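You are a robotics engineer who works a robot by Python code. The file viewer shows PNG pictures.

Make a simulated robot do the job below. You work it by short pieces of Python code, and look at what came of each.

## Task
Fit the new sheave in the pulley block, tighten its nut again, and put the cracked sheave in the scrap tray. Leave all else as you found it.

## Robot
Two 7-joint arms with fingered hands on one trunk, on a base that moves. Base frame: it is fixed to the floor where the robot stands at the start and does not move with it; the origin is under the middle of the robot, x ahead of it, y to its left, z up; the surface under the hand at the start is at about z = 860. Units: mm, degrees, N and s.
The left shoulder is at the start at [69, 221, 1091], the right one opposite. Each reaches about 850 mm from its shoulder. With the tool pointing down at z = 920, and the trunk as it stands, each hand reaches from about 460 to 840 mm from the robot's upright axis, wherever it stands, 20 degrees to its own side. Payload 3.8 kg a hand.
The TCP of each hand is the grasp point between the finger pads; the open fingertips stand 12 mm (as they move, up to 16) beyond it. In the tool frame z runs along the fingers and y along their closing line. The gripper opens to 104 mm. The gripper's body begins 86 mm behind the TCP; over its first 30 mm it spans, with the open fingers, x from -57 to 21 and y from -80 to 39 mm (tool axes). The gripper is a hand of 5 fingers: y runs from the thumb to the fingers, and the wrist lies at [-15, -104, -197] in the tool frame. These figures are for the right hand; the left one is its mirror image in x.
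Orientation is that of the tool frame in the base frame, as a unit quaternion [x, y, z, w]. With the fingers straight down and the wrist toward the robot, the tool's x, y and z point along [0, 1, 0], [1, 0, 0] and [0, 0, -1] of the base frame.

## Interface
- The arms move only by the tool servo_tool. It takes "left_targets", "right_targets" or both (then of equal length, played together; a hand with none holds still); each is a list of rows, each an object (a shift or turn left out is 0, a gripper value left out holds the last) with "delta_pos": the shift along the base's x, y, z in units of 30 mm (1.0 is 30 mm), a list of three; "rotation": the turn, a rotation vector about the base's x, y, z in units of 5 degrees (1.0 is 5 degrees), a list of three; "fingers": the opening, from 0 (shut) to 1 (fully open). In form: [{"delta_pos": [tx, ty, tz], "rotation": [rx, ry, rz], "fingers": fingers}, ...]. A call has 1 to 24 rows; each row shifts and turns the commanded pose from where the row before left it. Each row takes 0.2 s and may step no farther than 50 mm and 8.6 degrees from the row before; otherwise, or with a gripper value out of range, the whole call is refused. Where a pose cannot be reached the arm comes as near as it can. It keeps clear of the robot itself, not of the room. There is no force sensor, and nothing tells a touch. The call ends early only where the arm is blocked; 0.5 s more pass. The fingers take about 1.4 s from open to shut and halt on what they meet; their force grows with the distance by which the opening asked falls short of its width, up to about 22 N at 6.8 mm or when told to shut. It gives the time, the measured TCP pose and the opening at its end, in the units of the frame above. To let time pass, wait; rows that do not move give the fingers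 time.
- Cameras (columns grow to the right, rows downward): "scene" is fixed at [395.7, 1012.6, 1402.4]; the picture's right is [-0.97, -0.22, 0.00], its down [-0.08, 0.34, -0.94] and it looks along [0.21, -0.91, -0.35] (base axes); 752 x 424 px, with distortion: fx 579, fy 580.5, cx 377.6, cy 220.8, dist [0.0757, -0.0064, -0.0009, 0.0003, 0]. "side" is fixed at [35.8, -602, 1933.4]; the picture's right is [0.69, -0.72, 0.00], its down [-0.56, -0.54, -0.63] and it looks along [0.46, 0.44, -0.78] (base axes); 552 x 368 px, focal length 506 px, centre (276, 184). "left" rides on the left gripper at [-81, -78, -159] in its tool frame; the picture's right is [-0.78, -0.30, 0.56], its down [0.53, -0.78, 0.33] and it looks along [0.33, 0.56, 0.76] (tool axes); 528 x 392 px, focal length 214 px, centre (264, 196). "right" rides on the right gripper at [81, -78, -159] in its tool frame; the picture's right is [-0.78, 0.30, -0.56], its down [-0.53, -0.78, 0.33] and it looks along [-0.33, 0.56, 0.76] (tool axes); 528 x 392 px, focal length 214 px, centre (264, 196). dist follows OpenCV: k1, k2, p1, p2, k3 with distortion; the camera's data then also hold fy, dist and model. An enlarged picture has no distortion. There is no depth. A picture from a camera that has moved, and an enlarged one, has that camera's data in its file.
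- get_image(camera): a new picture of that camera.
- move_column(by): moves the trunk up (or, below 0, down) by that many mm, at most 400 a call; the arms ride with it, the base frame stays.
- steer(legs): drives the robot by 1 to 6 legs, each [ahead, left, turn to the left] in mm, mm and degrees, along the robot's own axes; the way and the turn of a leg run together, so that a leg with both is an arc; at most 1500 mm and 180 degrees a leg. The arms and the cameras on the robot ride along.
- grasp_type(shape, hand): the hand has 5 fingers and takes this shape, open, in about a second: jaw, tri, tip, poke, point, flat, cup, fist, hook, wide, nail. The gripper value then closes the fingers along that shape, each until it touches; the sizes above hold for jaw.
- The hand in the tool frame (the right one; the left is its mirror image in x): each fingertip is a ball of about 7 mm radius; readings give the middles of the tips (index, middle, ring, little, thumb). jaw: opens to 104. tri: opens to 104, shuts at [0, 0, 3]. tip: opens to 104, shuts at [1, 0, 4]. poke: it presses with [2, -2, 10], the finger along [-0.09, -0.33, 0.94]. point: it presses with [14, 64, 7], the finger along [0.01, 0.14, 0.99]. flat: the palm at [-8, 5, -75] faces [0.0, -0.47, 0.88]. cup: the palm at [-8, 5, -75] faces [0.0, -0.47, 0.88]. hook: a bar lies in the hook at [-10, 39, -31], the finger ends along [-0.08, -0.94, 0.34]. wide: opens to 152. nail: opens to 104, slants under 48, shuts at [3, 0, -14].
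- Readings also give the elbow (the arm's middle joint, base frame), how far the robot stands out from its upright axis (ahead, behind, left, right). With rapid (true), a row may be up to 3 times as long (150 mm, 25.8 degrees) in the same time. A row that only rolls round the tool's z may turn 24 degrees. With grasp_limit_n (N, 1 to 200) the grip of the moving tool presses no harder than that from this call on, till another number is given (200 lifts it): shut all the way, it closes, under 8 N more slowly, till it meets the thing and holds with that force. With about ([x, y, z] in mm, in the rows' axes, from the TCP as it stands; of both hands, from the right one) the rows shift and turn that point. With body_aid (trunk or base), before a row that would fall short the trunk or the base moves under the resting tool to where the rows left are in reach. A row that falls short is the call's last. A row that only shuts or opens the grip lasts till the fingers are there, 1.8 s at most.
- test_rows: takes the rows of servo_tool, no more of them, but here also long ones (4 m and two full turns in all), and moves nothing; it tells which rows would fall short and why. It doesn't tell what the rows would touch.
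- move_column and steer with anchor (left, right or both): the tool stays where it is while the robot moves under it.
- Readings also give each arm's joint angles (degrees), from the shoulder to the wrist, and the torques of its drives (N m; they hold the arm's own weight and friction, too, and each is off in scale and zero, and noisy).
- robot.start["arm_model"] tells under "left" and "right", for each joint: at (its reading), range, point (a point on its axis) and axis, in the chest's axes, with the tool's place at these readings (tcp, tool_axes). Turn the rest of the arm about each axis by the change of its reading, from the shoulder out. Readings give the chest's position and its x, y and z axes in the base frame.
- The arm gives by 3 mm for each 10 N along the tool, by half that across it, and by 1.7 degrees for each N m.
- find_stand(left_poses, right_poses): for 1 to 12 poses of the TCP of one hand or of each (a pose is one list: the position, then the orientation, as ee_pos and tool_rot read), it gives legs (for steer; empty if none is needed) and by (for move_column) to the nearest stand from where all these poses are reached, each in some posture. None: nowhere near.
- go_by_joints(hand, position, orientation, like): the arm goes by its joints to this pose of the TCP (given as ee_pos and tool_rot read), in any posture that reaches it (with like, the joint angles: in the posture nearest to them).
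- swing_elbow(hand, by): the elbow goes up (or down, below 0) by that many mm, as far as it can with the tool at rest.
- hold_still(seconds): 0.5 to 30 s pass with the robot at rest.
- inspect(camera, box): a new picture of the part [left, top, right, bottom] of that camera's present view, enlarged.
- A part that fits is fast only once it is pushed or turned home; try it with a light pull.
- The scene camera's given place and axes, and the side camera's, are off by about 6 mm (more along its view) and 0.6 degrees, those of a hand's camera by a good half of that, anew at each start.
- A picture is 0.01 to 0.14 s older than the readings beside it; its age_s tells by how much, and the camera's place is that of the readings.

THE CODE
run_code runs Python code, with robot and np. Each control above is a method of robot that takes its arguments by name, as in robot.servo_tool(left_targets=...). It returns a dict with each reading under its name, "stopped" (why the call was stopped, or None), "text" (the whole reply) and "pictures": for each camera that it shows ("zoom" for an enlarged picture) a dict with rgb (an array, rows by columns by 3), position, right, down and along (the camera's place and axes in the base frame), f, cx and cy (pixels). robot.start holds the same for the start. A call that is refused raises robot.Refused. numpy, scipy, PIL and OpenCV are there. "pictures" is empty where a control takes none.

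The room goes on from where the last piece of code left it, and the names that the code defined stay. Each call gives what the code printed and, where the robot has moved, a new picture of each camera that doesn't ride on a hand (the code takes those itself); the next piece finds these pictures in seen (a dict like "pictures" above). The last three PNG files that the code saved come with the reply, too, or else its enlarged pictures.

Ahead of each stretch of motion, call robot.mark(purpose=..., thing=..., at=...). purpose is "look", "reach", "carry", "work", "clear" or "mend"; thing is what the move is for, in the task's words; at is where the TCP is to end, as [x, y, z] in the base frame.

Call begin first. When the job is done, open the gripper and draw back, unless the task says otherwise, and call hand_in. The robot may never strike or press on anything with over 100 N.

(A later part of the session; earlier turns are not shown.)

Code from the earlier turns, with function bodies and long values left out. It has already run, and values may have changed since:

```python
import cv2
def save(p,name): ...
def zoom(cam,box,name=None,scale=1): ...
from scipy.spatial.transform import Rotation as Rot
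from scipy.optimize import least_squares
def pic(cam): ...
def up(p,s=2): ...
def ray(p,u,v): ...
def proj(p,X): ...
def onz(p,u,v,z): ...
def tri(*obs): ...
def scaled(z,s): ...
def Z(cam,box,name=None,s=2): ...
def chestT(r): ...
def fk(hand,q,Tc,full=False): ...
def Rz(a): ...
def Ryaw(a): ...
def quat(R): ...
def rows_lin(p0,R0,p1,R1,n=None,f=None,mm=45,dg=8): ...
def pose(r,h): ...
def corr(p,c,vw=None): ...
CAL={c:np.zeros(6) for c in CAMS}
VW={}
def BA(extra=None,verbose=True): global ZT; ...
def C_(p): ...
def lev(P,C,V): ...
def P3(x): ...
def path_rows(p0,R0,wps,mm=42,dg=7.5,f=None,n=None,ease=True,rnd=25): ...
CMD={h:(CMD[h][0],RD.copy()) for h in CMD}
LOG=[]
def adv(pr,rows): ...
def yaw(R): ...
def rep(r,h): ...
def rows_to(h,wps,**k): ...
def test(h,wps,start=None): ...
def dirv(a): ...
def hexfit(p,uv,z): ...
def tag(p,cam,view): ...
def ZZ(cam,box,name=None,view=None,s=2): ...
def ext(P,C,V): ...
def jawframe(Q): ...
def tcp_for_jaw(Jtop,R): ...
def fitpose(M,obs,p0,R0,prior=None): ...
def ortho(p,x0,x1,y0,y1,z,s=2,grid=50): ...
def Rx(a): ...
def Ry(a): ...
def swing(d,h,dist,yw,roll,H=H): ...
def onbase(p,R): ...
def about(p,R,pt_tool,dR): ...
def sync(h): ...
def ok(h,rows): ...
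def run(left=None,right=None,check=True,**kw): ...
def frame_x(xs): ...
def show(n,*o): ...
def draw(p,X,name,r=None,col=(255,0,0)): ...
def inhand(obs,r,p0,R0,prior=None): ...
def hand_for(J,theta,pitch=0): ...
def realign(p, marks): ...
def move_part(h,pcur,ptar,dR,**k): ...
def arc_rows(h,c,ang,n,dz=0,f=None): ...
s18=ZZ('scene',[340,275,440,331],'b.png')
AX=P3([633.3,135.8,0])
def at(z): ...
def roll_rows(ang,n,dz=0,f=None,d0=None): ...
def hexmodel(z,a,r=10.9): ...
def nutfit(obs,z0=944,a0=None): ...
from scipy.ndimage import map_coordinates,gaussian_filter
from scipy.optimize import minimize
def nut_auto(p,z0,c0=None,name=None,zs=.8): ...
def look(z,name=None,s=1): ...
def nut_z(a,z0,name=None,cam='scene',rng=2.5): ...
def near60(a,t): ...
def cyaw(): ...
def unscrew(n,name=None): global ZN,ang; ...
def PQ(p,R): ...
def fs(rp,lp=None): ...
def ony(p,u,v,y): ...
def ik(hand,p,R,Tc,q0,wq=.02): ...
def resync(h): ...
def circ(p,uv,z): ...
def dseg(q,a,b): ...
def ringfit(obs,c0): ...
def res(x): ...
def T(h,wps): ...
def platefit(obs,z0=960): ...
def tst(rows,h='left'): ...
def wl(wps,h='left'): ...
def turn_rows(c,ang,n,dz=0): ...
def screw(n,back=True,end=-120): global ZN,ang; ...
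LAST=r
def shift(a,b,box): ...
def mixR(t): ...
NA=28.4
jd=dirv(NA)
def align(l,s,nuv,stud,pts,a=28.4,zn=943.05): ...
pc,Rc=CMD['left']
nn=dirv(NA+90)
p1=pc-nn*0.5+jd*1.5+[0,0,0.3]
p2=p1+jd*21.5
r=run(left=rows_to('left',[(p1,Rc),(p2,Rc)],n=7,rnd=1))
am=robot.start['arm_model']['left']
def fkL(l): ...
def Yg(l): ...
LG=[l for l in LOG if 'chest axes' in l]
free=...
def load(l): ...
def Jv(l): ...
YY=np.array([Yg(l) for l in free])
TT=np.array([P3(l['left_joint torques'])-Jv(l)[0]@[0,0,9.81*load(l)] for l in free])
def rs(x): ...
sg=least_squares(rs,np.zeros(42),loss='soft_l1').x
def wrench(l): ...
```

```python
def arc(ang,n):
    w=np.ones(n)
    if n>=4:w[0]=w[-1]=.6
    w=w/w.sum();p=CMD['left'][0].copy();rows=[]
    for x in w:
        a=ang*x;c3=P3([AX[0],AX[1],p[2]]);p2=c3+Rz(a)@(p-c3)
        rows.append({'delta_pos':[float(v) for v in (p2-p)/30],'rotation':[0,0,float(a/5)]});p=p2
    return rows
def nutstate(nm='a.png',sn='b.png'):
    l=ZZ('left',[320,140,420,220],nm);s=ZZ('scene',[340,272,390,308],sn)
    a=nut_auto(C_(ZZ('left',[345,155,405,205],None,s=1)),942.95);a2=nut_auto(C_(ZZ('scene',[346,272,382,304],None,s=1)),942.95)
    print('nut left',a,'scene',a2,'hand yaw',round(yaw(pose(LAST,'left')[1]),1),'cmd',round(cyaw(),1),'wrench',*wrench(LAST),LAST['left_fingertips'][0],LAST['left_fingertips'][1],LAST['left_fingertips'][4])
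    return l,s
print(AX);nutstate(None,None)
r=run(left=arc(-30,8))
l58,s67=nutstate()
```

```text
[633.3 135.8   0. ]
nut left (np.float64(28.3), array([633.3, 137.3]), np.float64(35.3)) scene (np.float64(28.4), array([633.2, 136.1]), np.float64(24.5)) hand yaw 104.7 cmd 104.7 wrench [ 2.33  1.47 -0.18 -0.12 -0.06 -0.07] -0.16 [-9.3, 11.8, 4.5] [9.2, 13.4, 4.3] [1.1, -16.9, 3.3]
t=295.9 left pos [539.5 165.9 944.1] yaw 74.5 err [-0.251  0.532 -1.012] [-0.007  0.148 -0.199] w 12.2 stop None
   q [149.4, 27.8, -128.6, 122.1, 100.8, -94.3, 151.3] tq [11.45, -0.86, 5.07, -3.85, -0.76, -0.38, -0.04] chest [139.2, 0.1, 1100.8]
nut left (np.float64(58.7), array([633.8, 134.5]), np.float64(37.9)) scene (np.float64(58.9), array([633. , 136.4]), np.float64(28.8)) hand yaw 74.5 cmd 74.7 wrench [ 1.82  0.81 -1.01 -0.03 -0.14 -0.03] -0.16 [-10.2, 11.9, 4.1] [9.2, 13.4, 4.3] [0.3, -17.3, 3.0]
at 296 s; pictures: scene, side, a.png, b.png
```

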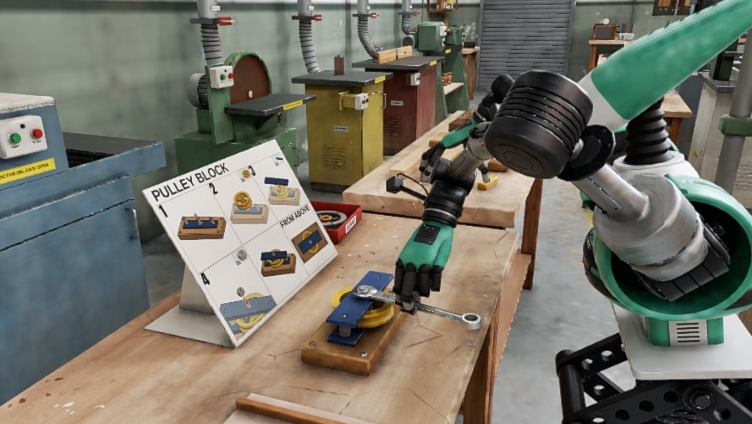

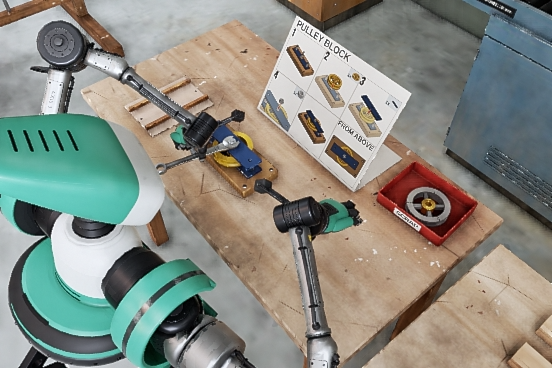

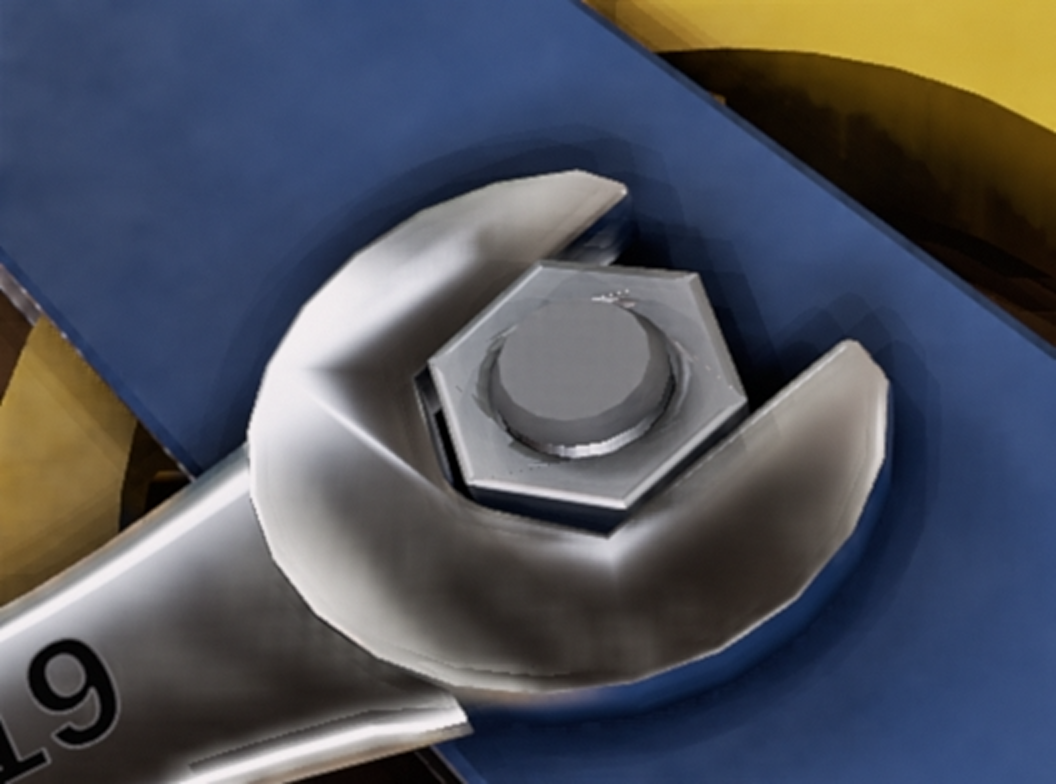

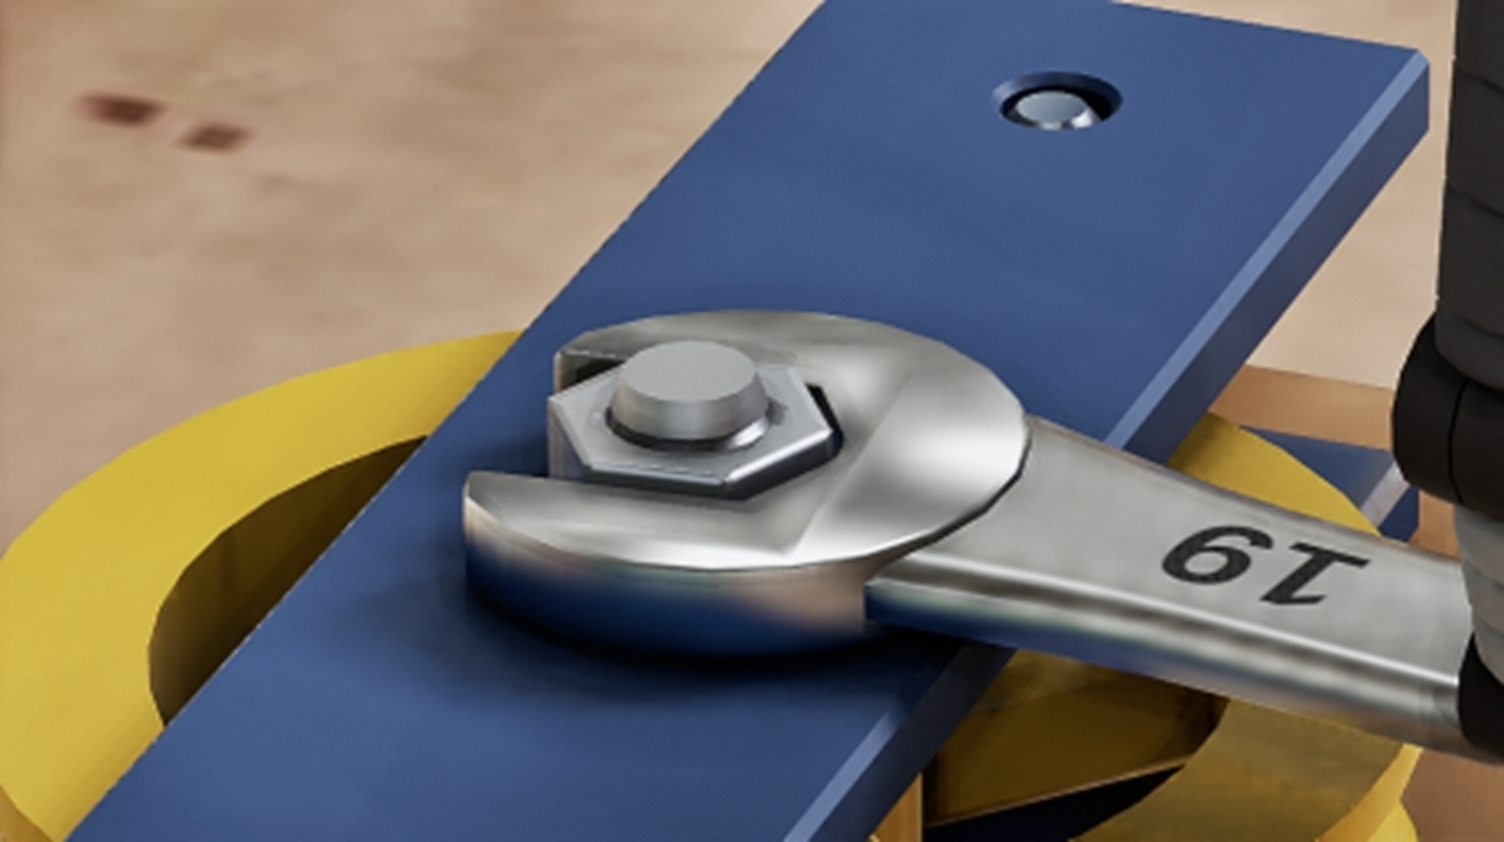

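```python
r=run(left=arc(-10,4))
l59,s68=nutstate()
print(nut_z(nut_auto(C_(ZZ('left',[345,155,405,205],None,s=1)),942.9)[0],942.9,rng=.8))
```

```text
t=297.1 left pos [546.8 180.8 944.5] yaw 64.6 err [ 0.493 -0.364 -0.612] [ 0.044  0.03  -0.115] w 12.2 stop None
   q [149.5, 34.9, -128.3, 126.7, 92.1, -93.5, 142.4] tq [12.01, -1.65, 5.34, -4.04, -1.1, -0.52, -0.07] chest [139.7, 0.3, 1099.5]
nut left (np.float64(48.8), array([633.5, 134.4]), np.float64(37.4)) scene (np.float64(49.3), array([633.1, 136.3]), np.float64(28.6)) hand yaw 64.6 cmd 64.7 wrench [ 2.39  1.83  0.42 -0.07 -0.12 -0.1 ] -0.36 [-10.2, 11.9, 4.1] [9.2, 13.4, 4.3] [0.3, -17.3, 3.0]
942.65
at 297 s; pictures: scene, side, a.png, b.png
```

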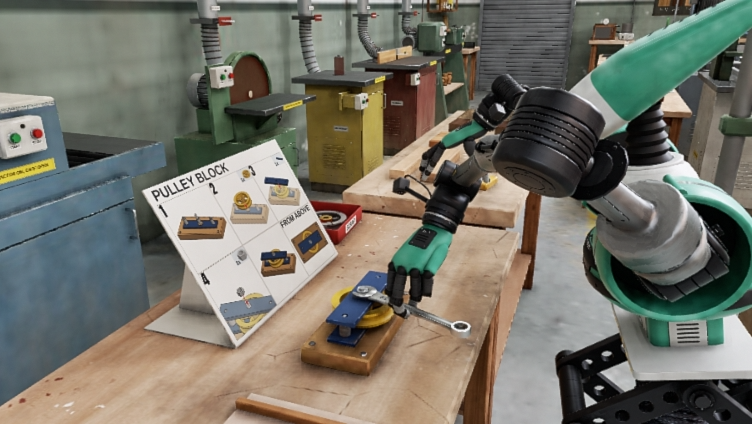

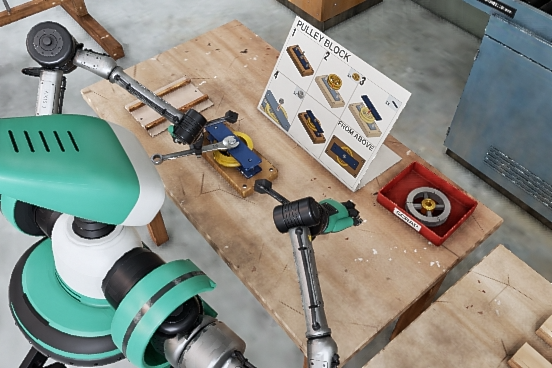

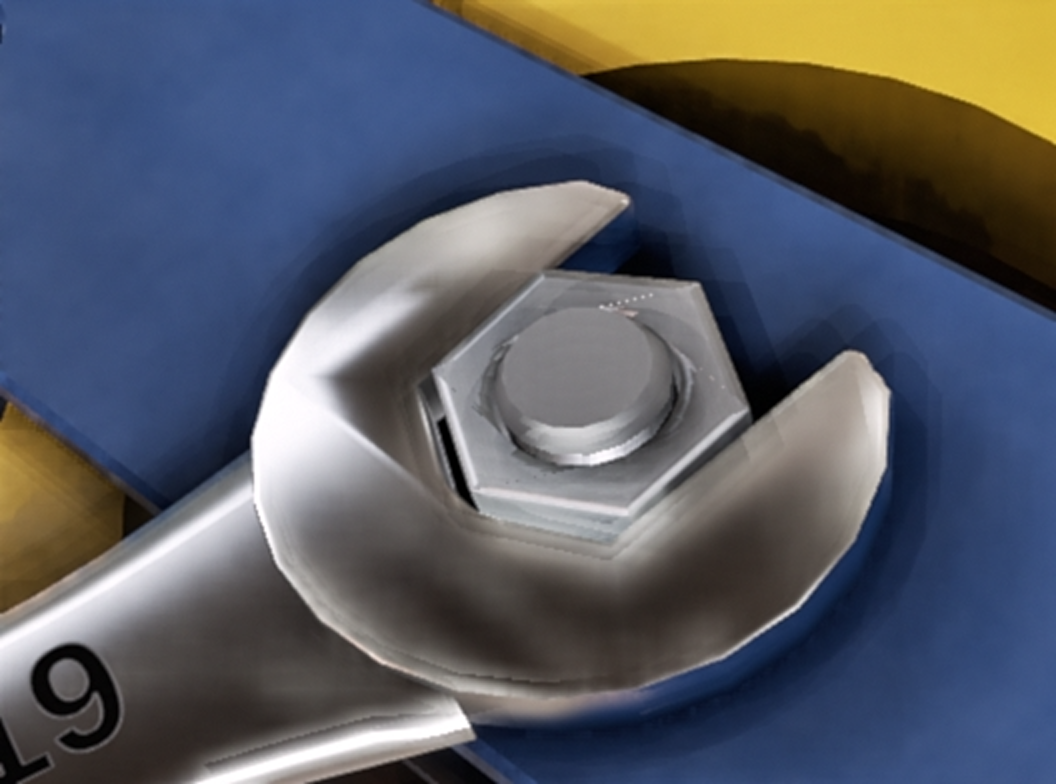

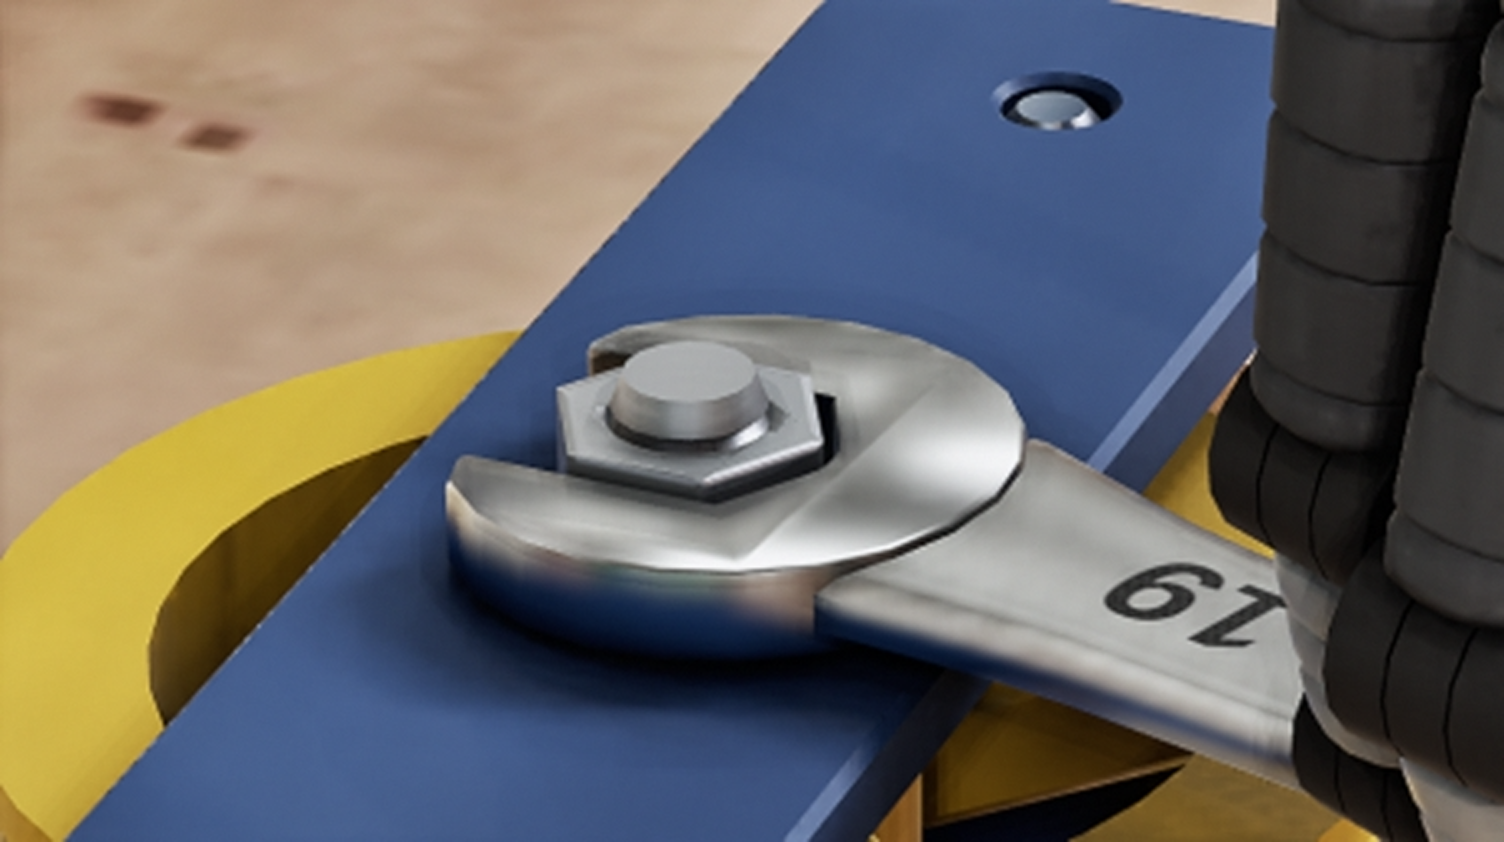

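```python
r=run(left=arc(-10,4))
l60,s69=nutstate()
```

```text
t=298.2 left pos [556.3 195.5 944.6] yaw 54.5 err [ 0.794 -0.081 -0.512] [ 0.077  0.252 -0.211] w 11.5 stop None
   q [148.3, 42.6, -127.7, 129.8, 83.4, -92.2, 131.7] tq [11.94, -2.18, 5.73, -4.29, -1.51, -0.74, -0.08] chest [139.6, 0.0, 1099.3]
nut left (np.float64(40.3), array([634. , 136.4]), np.float64(36.8)) scene (np.float64(40.4), array([633.1, 136.1]), np.float64(27.8)) hand yaw 54.5 cmd 54.7 wrench [ 3.22  3.62  0.97 -0.07 -0.13 -0.12] -0.59 [-7.4, 10.6, 5.2] [9.4, 12.2, 4.7] [-0.5, -18.3, 2.9]
at 298 s; pictures: scene, side, a.png, b.png
```

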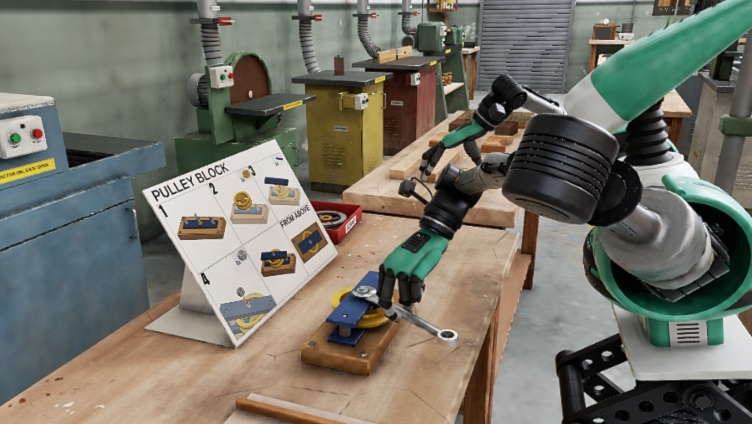

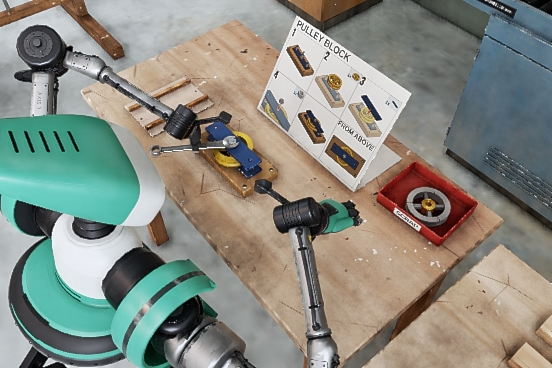

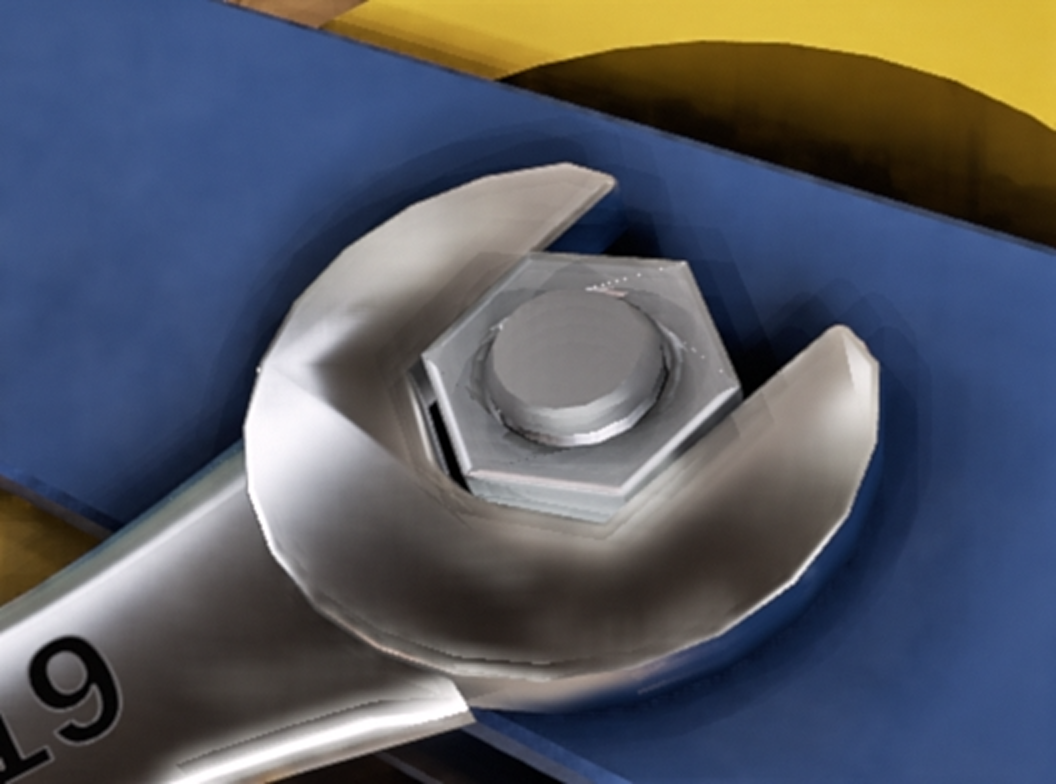

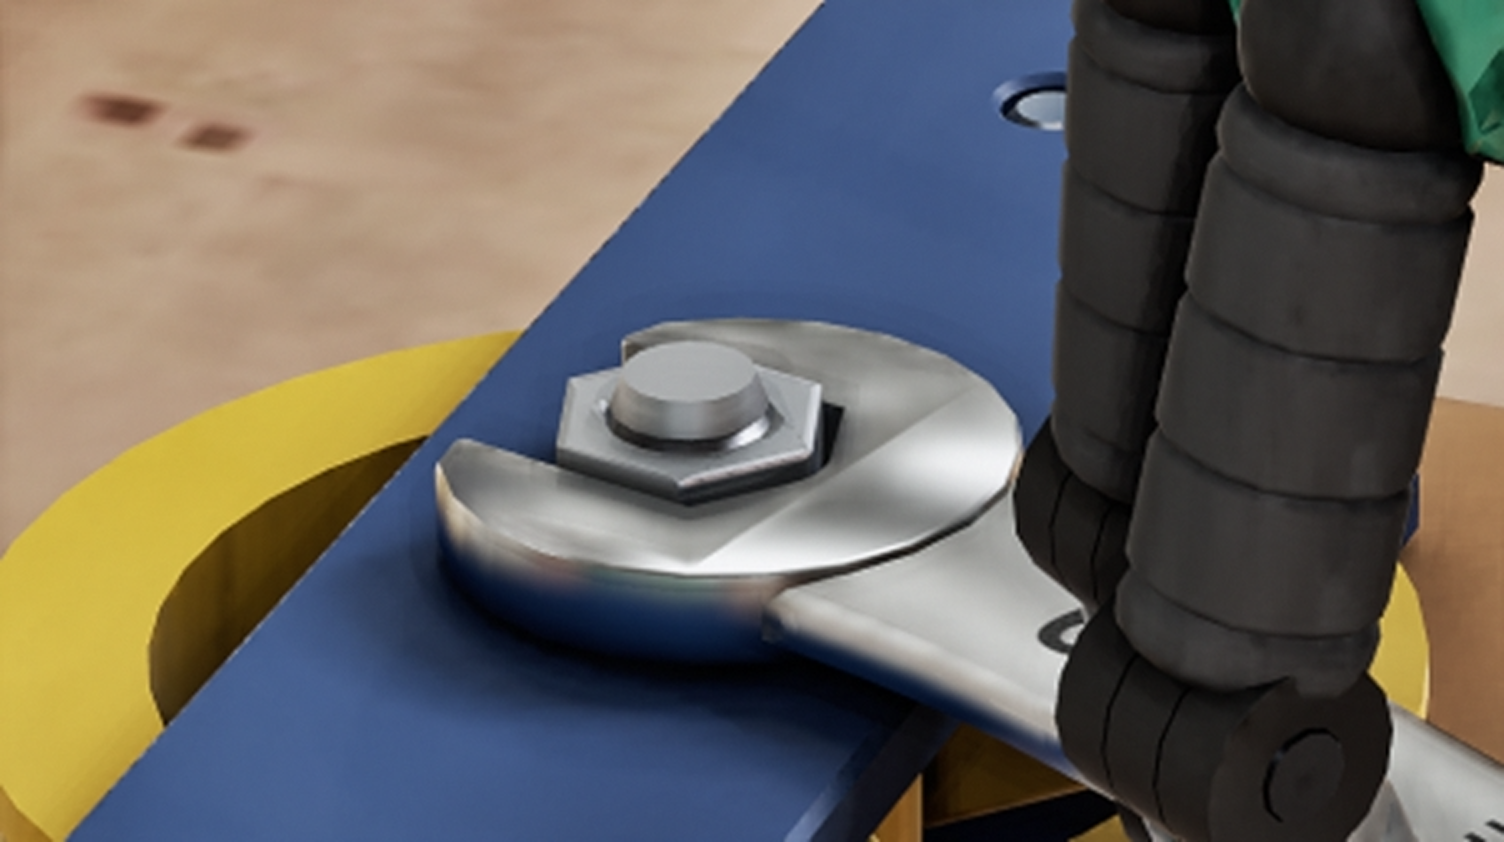

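```python
r=run(left=arc(-10,4))
l61,s70=nutstate()
d70=ZZ('side',[175,115,255,170],'c.png')
```

```text
t=299.5 left pos [565.3 206.1 942.4] yaw 44.5 err [-1.769 -2.081 -2.712] [ 0.166  0.192 -0.221] w 10.7 stop None
   q [146.5, 50.5, -126.6, 131.9, 75.5, -89.9, 119.8] tq [11.65, -2.79, 5.53, -4.77, -1.89, -0.74, -0.13] chest [138.2, -1.3, 1099.1]
nut left (np.float64(31.5), array([632.8, 135.1]), np.float64(37.6)) scene (np.float64(31.3), array([633.1, 136.1]), np.float64(27.6)) hand yaw 44.5 cmd 44.7 wrench [ 5.26  5.39 -0.45 -0.04 -0.1  -0.13] -0.87 [-7.8, 10.7, 3.3] [9.4, 12.2, 4.7] [0.6, -18.7, 4.4]
at 300 s; pictures: scene, side, a.png, b.png, c.png
```

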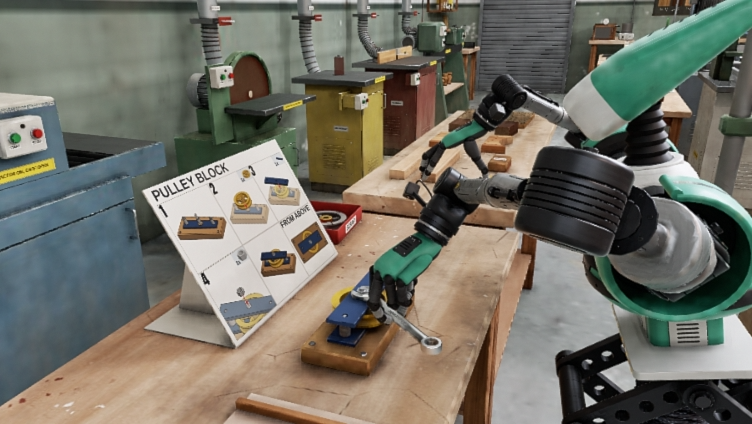

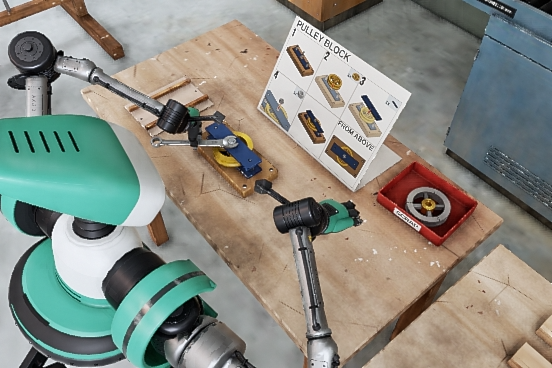

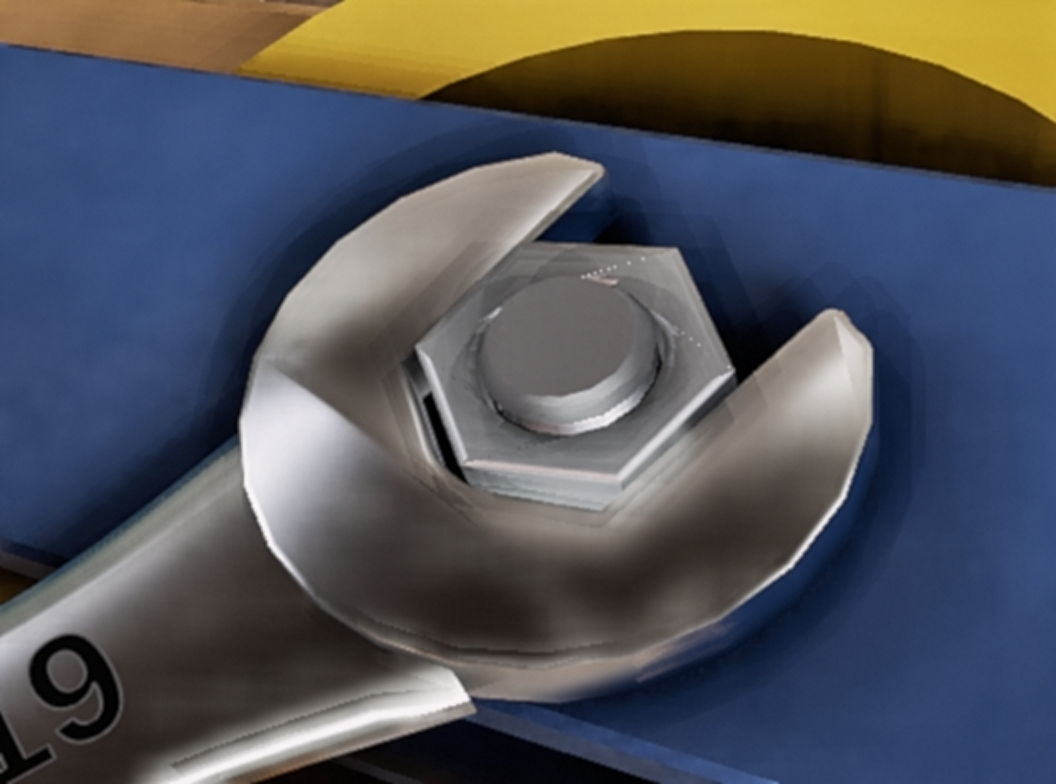

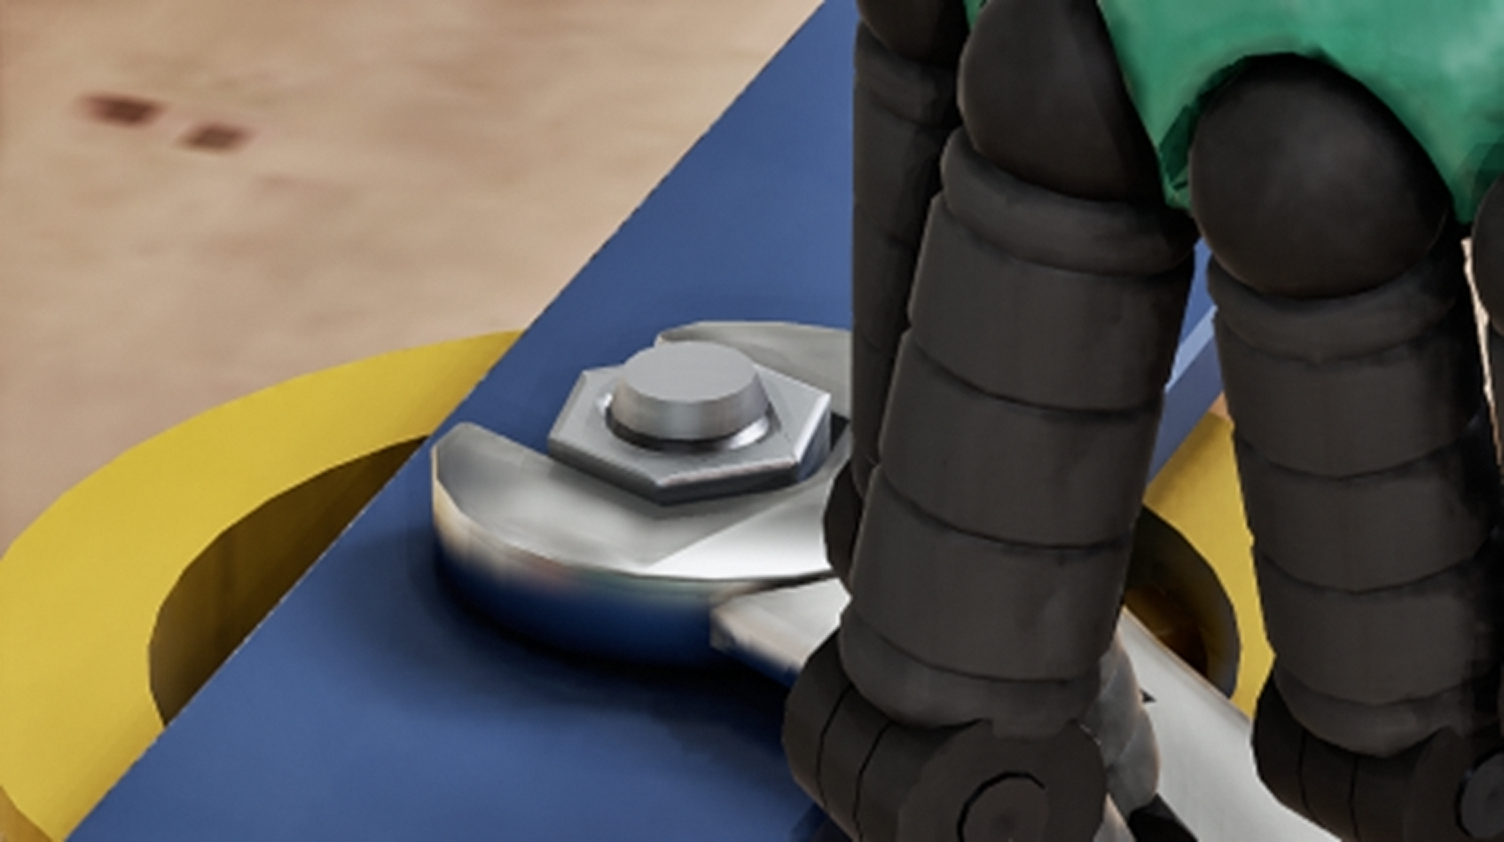

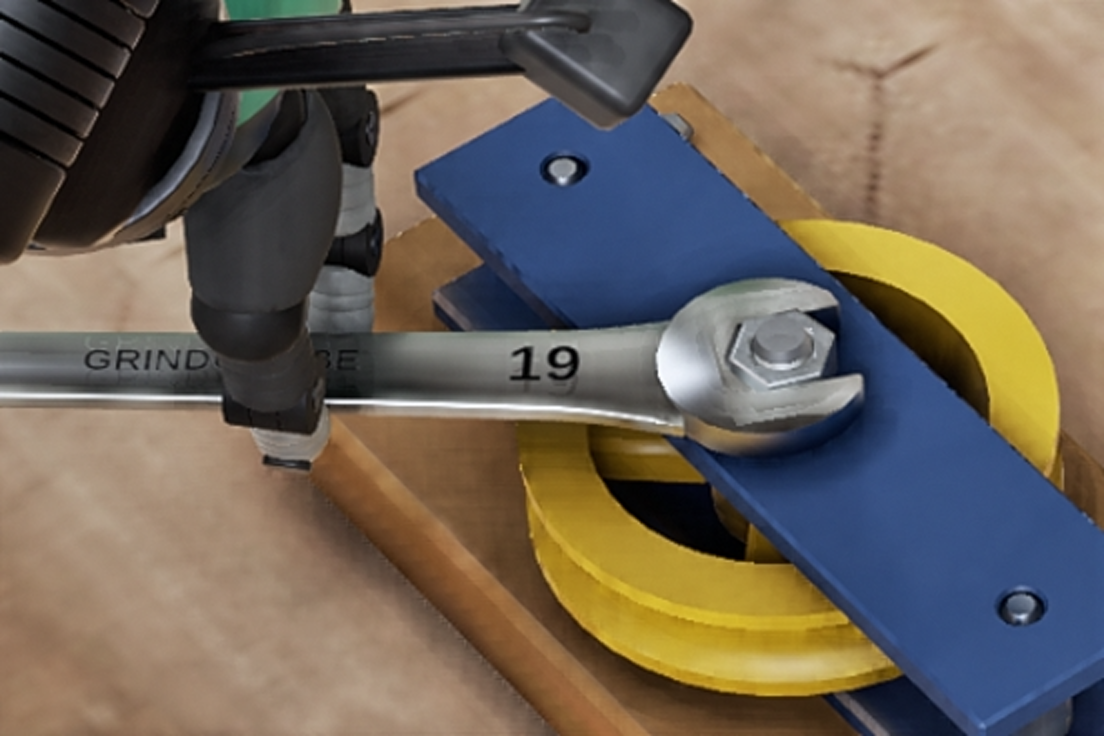

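```python
import re
cand=[]
for k,v in list(globals().items()):
    if isinstance(v,dict) and 'rgb' in v and 'position' in v and abs(v['position'][1]-1012)<20:
        uv=proj(v,at(943))[0];h,w_=v['rgb'].shape[:2]
        if 0<uv[0]<w_ and 0<uv[1]<h and v['f']>2500: cand.append(k);print(k,round(v['f']),v['rgb'].shape,np.round(uv),v.get('view'))
```

```text
zS 4164 (842, 1504, 3) [736. 185.] scene
zS4 6105 (842, 1504, 3) [623. 765.] scene
zSn 8889 (421, 752, 3) [310. 160.] scene
s4 7208 (842, 1504, 3) [351. 221.] scene
s5 4809 (842, 1504, 3) [361. 189.] scene
cs 6993 (842, 1504, 3) [718. 537.] scene
s6 4809 (842, 1504, 3) [361. 189.] scene
s7 4349 (842, 1504, 3) [324.  97.] scene
s8 4356 (842, 1504, 3) [323.  22.] scene
s14 5769 (842, 1504, 3) [283. 177.] scene
s15 7208 (842, 1504, 3) [227. 221.] scene
s16 12248 (842, 1504, 3) [388. 268.] scene
s17 8719 (842, 1504, 3) [268. 193.] scene
s18 8719 (842, 1504, 3) [268. 193.] scene
s19 8712 (842, 1504, 3) [267. 343.] scene
s22 7531 (842, 1504, 3) [593. 489.] scene
s24 6124 (421, 752, 3) [321. 208.] scene
s26 8889 (421, 752, 3) [295. 168.] scene
s27 17779 (842, 1504, 3) [499. 473.] scene
s32 5908 (842, 1504, 3) [678. 261.] scene
s33 8454 (842, 1504, 3) [646. 229.] scene
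s35 5636 (842, 1504, 3) [681. 288.] scene
s36 5053 (842, 1504, 3) [689. 345.] scene
s37 5902 (842, 1504, 3) [678. 262.] scene
s44 6993 (842, 1504, 3) [664. 514.] scene
s45 6993 (842, 1504, 3) [664. 454.] scene
s46 7001 (842, 1504, 3) [664. 394.] scene
sc 8171 (842, 1504, 3) [431. 347.] scene
s47 7001 (842, 1504, 3) [664. 274.] scene
s48 7001 (842, 1504, 3) [664. 274.] scene
s49 7001 (842, 1504, 3) [664. 274.] scene
s50 7001 (842, 1504, 3) [664. 274.] scene
s51 7001 (842, 1504, 3) [664. 274.] scene
s52 7001 (842, 1504, 3) [664. 274.] scene
s54 7001 (842, 1504, 3) [664. 274.] scene
s57 6124 (421, 752, 3) [310. 229.] scene
s58 6124 (421, 752, 3) [310. 229.] scene
s59 6124 (421, 752, 3) [310. 229.] scene
s64 8171 (842, 1504, 3) [368. 319.] scene
s65 13612 (842, 1504, 3) [464. 368.] scene
s66 13612 (842, 1504, 3) [582. 368.] scene
s67 13612 (842, 1504, 3) [582. 368.] scene
s68 13612 (842, 1504, 3) [582. 368.] scene
s69 13612 (842, 1504, 3) [582. 368.] scene
s70 13612 (842, 1504, 3) [582. 368.] scene
at 300 s; pictures: none, as the robot has not moved
```

```python
def nutfit2(p,a0,z0=942.9,name=None):
    p=corr(p,CAL['scene'],VW.get('scene'));k=p['f']/915;im=p['rgb'].astype(float);sg_=max(1.2,k*.17)
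    gs=[(gaussian_filter(im[...,i],sg_,order=(0,1)),gaussian_filter(im[...,i],sg_,order=(1,0))) for i in range(3)]
    t=np.linspace(.1,.9,20)[:,None]
    def V_(x):return proj(p,hexmodel(x[0],x[1],x[2])+[x[3],0,0])-.5
    def sc_(x):
        V=V_(x);s=0
        for k_ in range(6):
            A,b=V[k_],V[(k_+1)%6];q=A+t*(b-A);n=np.array([b[1]-A[1],A[0]-b[0]]);n/=np.linalg.norm(n)
            s+=np.sqrt(np.sqrt(sum((map_coordinates(gx,q.T[::-1],order=1)*n[0]+map_coordinates(gy,q.T[::-1],order=1)*n[1])**2 for gx,gy in gs))).mean()
        return -s
    x0=np.array([z0,a0,10.95,0]);b=minimize(sc_,x0,method='Nelder-Mead',options={'initial_simplex':x0+np.vstack([np.zeros(4),np.diag([.1,1,.1,.1])]),'xatol':.005,'fatol':1e-4})
    return b.x.round(3)
for k,a in[('zSn',53.1),('s4',53.1),('s15',53.1),('s16',53.1),('s17',53.1),('s18',53.1),('s19',0),('s24',43),('s26',43),('s64',28.4),('s65',28.4),('s66',28.4),('s67',58.8),('s68',49.2),('s69',40.4),('s70',31.4)]:
    print(k,nutfit2(globals()[k],a))
def crop(p,half=16,out=500):
    uv=proj(corr(p,CAL['scene'],VW.get('scene')),at(940))[0];k=p['f']/915;s=out/(2*half*k)
    M=np.array([[s,0,out/2-s*uv[0]],[0,s,out/2-s*uv[1]]]);return cv2.warpAffine(p['rgb'],M,(out,out),flags=cv2.INTER_CUBIC)
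save(np.vstack([np.hstack([crop(globals()[k]) for k in r_]) for r_ in(('zSn','s16','s17'),('s18','s19','s22'),('s65','s67','s68'))]),'a.png')
```

```text
zSn [942.808  53.786  11.107  -0.067]
s4 [942.711  53.017  11.098  -0.149]
s15 [942.717  53.041  11.105  -0.161]
s16 [942.775  53.762  11.096  -0.091]
s17 [942.842  53.329  11.08   -0.084]
s18 [942.817  59.904  11.156  -0.089]
s19 [943.279 -14.727  11.602  -0.687]
s24 [943.365  39.956  10.848   0.287]
s26 [943.879  43.335  11.15    0.024]
s64 [943.126  28.864  11.036  -0.17 ]
s65 [942.874  28.876  11.155  -0.082]
s66 [942.82   28.41   11.105  -0.049]
s67 [942.707  59.19   11.145  -0.132]
s68 [942.747  49.568  11.075  -0.084]
s69 [942.832  40.242  11.047  -0.134]
s70 [942.842  31.39   11.071  -0.171]
at 300 s; pictures: a.png
```

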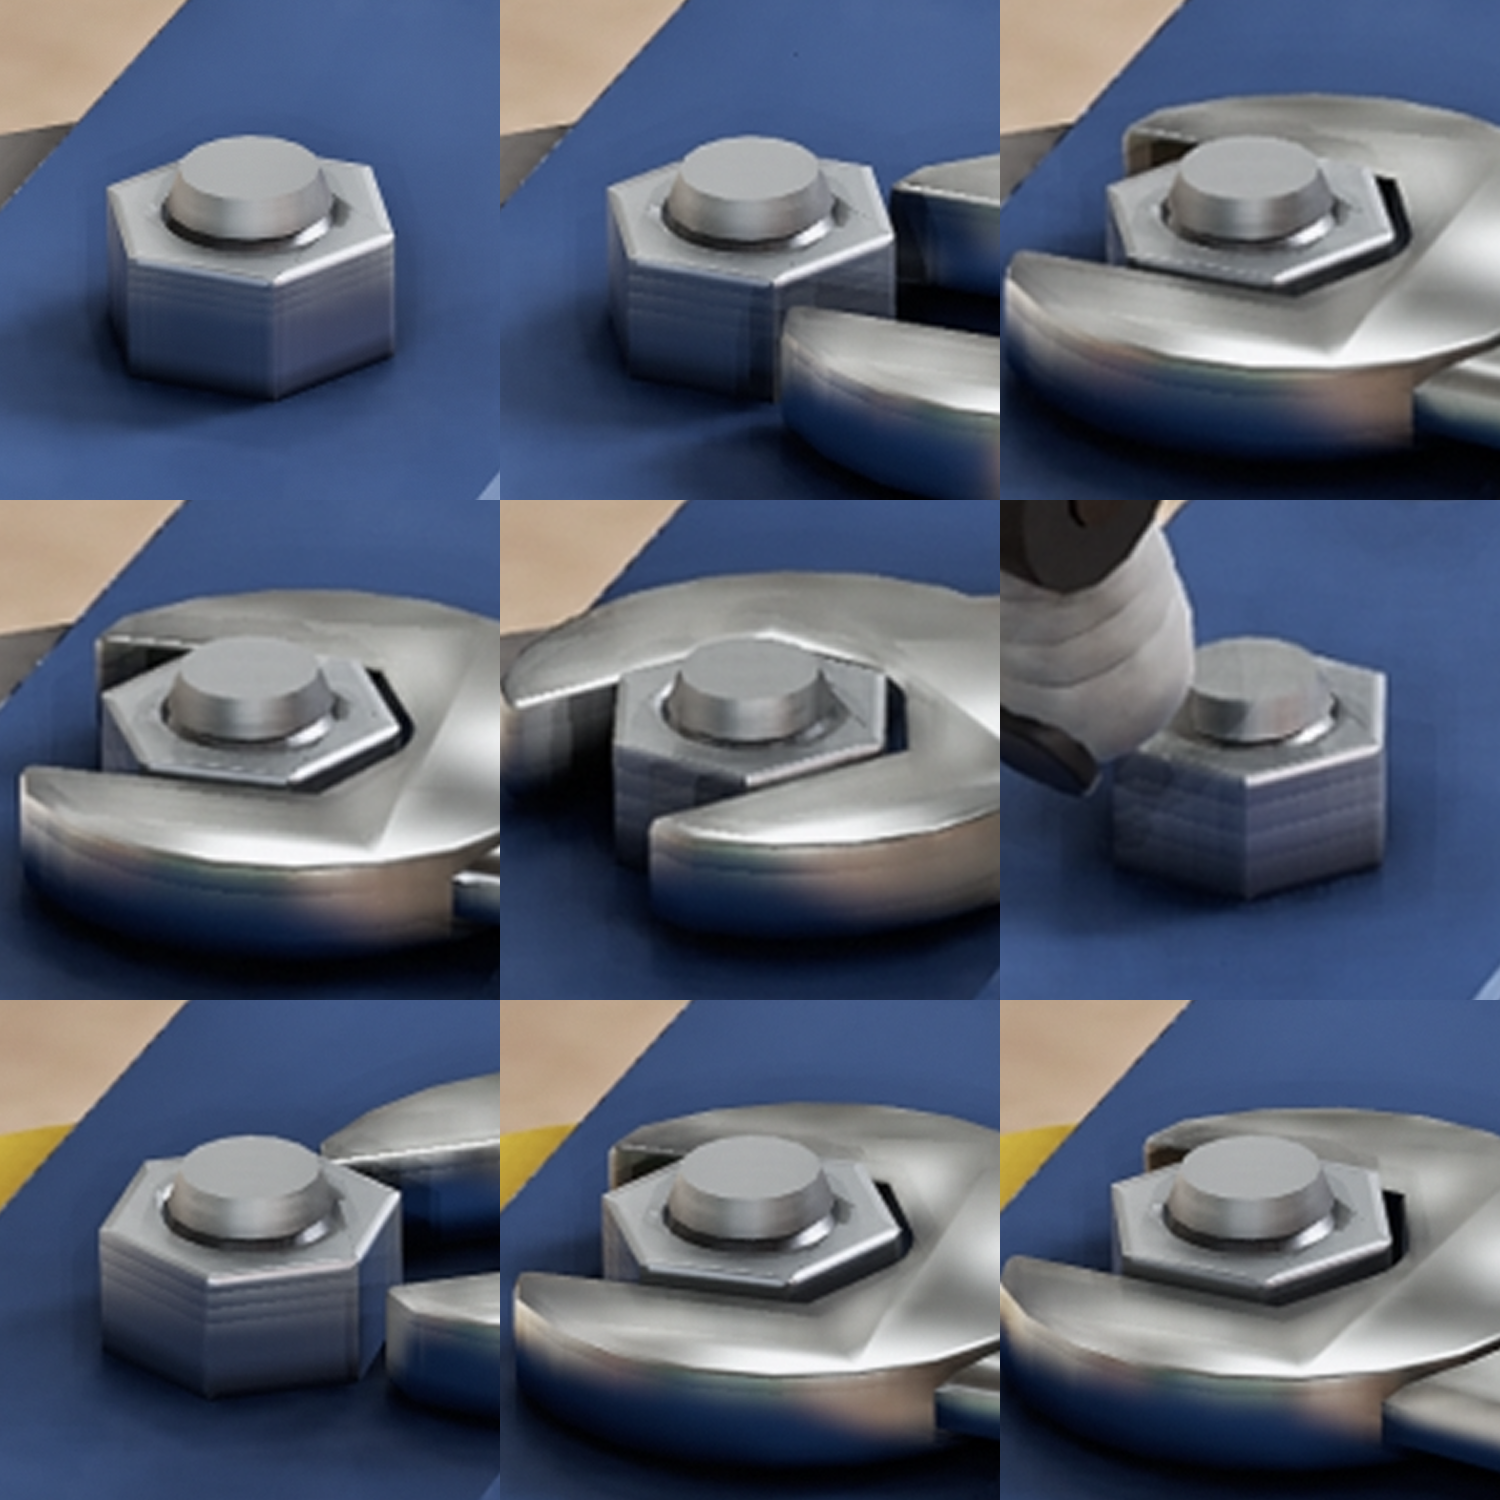

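```python
def prof(k):
    im=crop(globals()[k],16,1600).astype(float).mean(2)  # 50 px per mm
    return im
def edge(pf,y0,y1,sgn):
    g=np.gradient(gaussian_filter(pf,4))*sgn;g=g[y0:y1];i=g.argmax();w=np.clip(g-.5*g[i],0,None);idx=np.arange(len(g));w[np.abs(idx-i)>20]=0
    return y0+(w*idx).sum()/w.sum()
for k in('zSn','s16','s17','s18','s19','s22','s65','s66','s67','s68','s69','s70'):
    im=prof(k);pf=im[:,720:800].mean(1)
    a=edge(pf,600,680,-1);b=edge(pf,730,785,-1);c=edge(pf,770,850,1)
    print(k,round(a,1),round(b,1),round(c,1),'nut below stud edge mm',round((c-a)/50/.89,3))
```

```text
zSn 634.4 760.5 822.4 nut below stud edge mm 4.226
s16 638.0 764.4 805.7 nut below stud edge mm 3.769
s17 633.5 761.5 785.9 nut below stud edge mm 3.425
s18 633.5 761.5 785.2 nut below stud edge mm 3.408
s19 632.8 765.4 795.3 nut below stud edge mm 3.65
s22 639.2 768.4 796.8 nut below stud edge mm 3.541
s65 630.9 760.7 805.6 nut below stud edge mm 3.924
s66 632.3 760.9 805.8 nut below stud edge mm 3.899
s67 632.6 760.8 829.9 nut below stud edge mm 4.433
s68 632.8 760.8 824.8 nut below stud edge mm 4.315
s69 633.0 760.9 823.2 nut below stud edge mm 4.274
s70 633.4 760.7 822.0 nut below stud edge mm 4.239
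at 300 s; pictures: none, as the robot has not moved
```

```python
A=crop(s18,16,1600);B=crop(s67,16,1600)
def reg(A,B,box,m=30):
    x0,y0,x1,y1=box;a=cv2.cvtColor(A,cv2.COLOR_RGB2GRAY).astype(np.float32);b=cv2.cvtColor(B,cv2.COLOR_RGB2GRAY).astype(np.float32)
    a=gaussian_filter(a,3,order=(1,0));b=gaussian_filter(b,3,order=(1,0))
    mm=cv2.matchTemplate(b[y0-m:y1+m,x0:x1],a[y0:y1,x0:x1],cv2.TM_CCOEFF_NORMED)[:,0];j=mm.argmax()
    return round(j-m+.5*(mm[j-1]-mm[j+1])/(mm[j-1]-2*mm[j]+mm[j+1]),1),round(mm[j],2)
print('stud',reg(A,B,(680,600,900,700)),'front edge',reg(A,B,(520,840,880,895)),'right',reg(A,B,(1000,780,1200,880)),'sink',reg(A,B,(600,760,700,820)),reg(A,B,(920,740,1060,810)))
save(np.vstack([A[420:1020,300:1400],B[420:1020,300:1400]]),'a.png')
```

```text
stud (np.float64(-0.7), np.float32(0.85)) front edge (np.float64(6.1), np.float32(0.89)) right (np.float64(7.1), np.float32(0.92)) sink (np.float64(4.6), np.float32(0.91)) (np.float64(7.4), np.float32(0.89))
at 300 s; pictures: a.png
```

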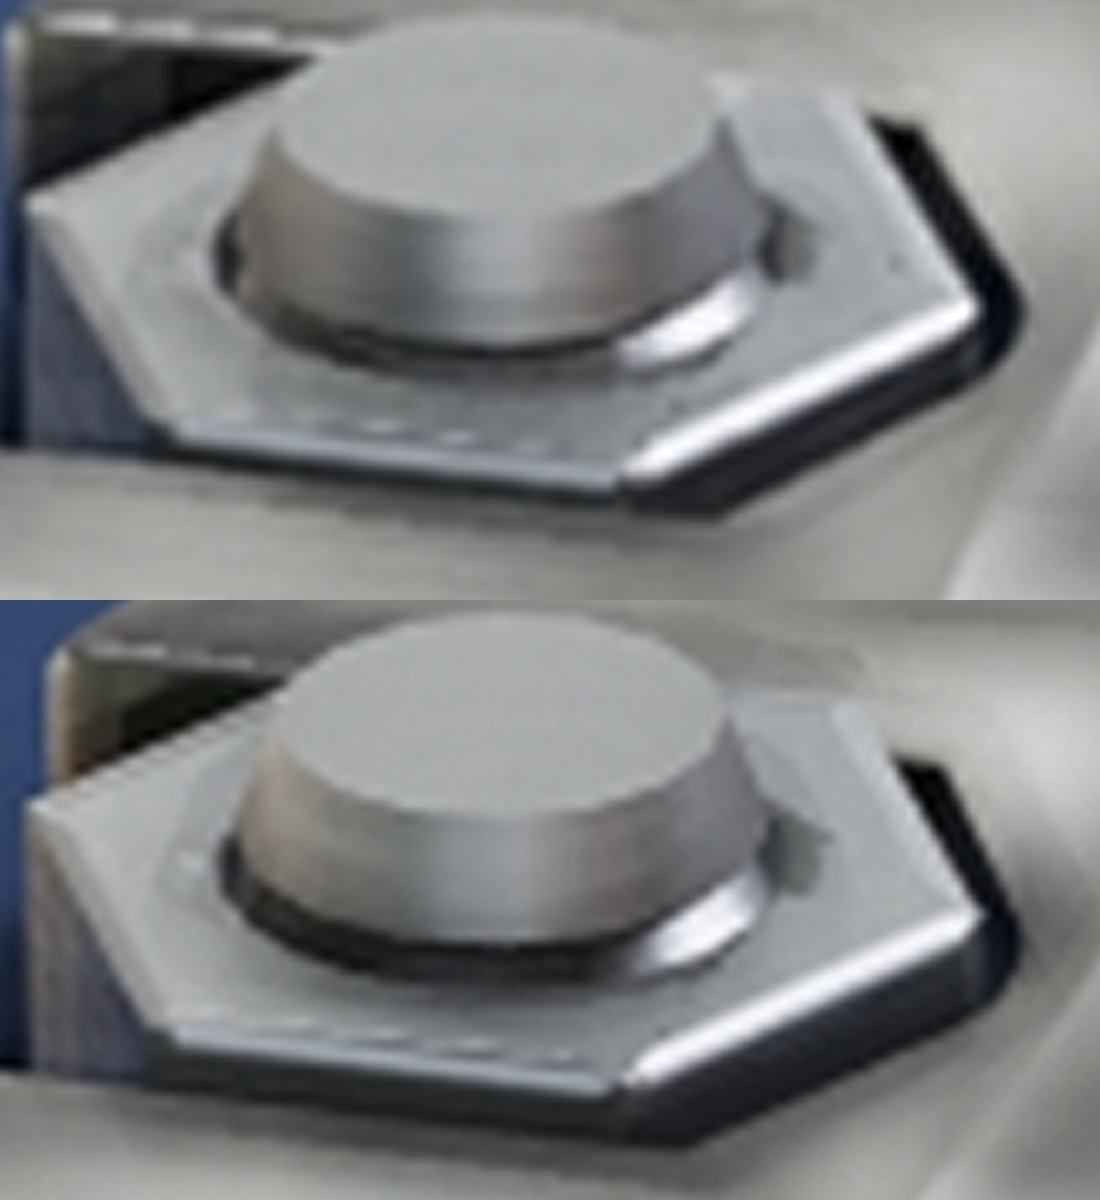

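```python
r=run(left=arc(-9,4))
l62,s71=nutstate('a.png',None)
d71=ZZ('side',[175,115,255,170],'c.png')
l63=ZZ('left',[225,130,405,280],'b.png')
```

```text
t=300.7 left pos [577.2 215.6 942.6] yaw 35.6 err [-2.007 -2.051 -2.512] [ 0.064  0.055 -0.096] w 11.2 stop None
   q [143.6, 57.2, -124.4, 132.4, 69.3, -86.7, 108.1] tq [11.6, -3.12, 6.5, -5.27, -2.51, -0.27, -0.06] chest [137.7, -1.2, 1098.8]
nut left (np.float64(23.6), array([633.4, 135. ]), np.float64(37.0)) scene (np.float64(23.5), array([633.2, 136. ]), np.float64(13.5)) hand yaw 35.6 cmd 35.7 wrench [ 8.05  5.08 -1.08 -0.03 -0.17 -0.12] -1.04 [-9.1, 10.0, 3.9] [8.0, 11.0, 3.1] [-0.4, -20.1, 3.8]
at 301 s; pictures: scene, side, a.png, c.png, b.png
```

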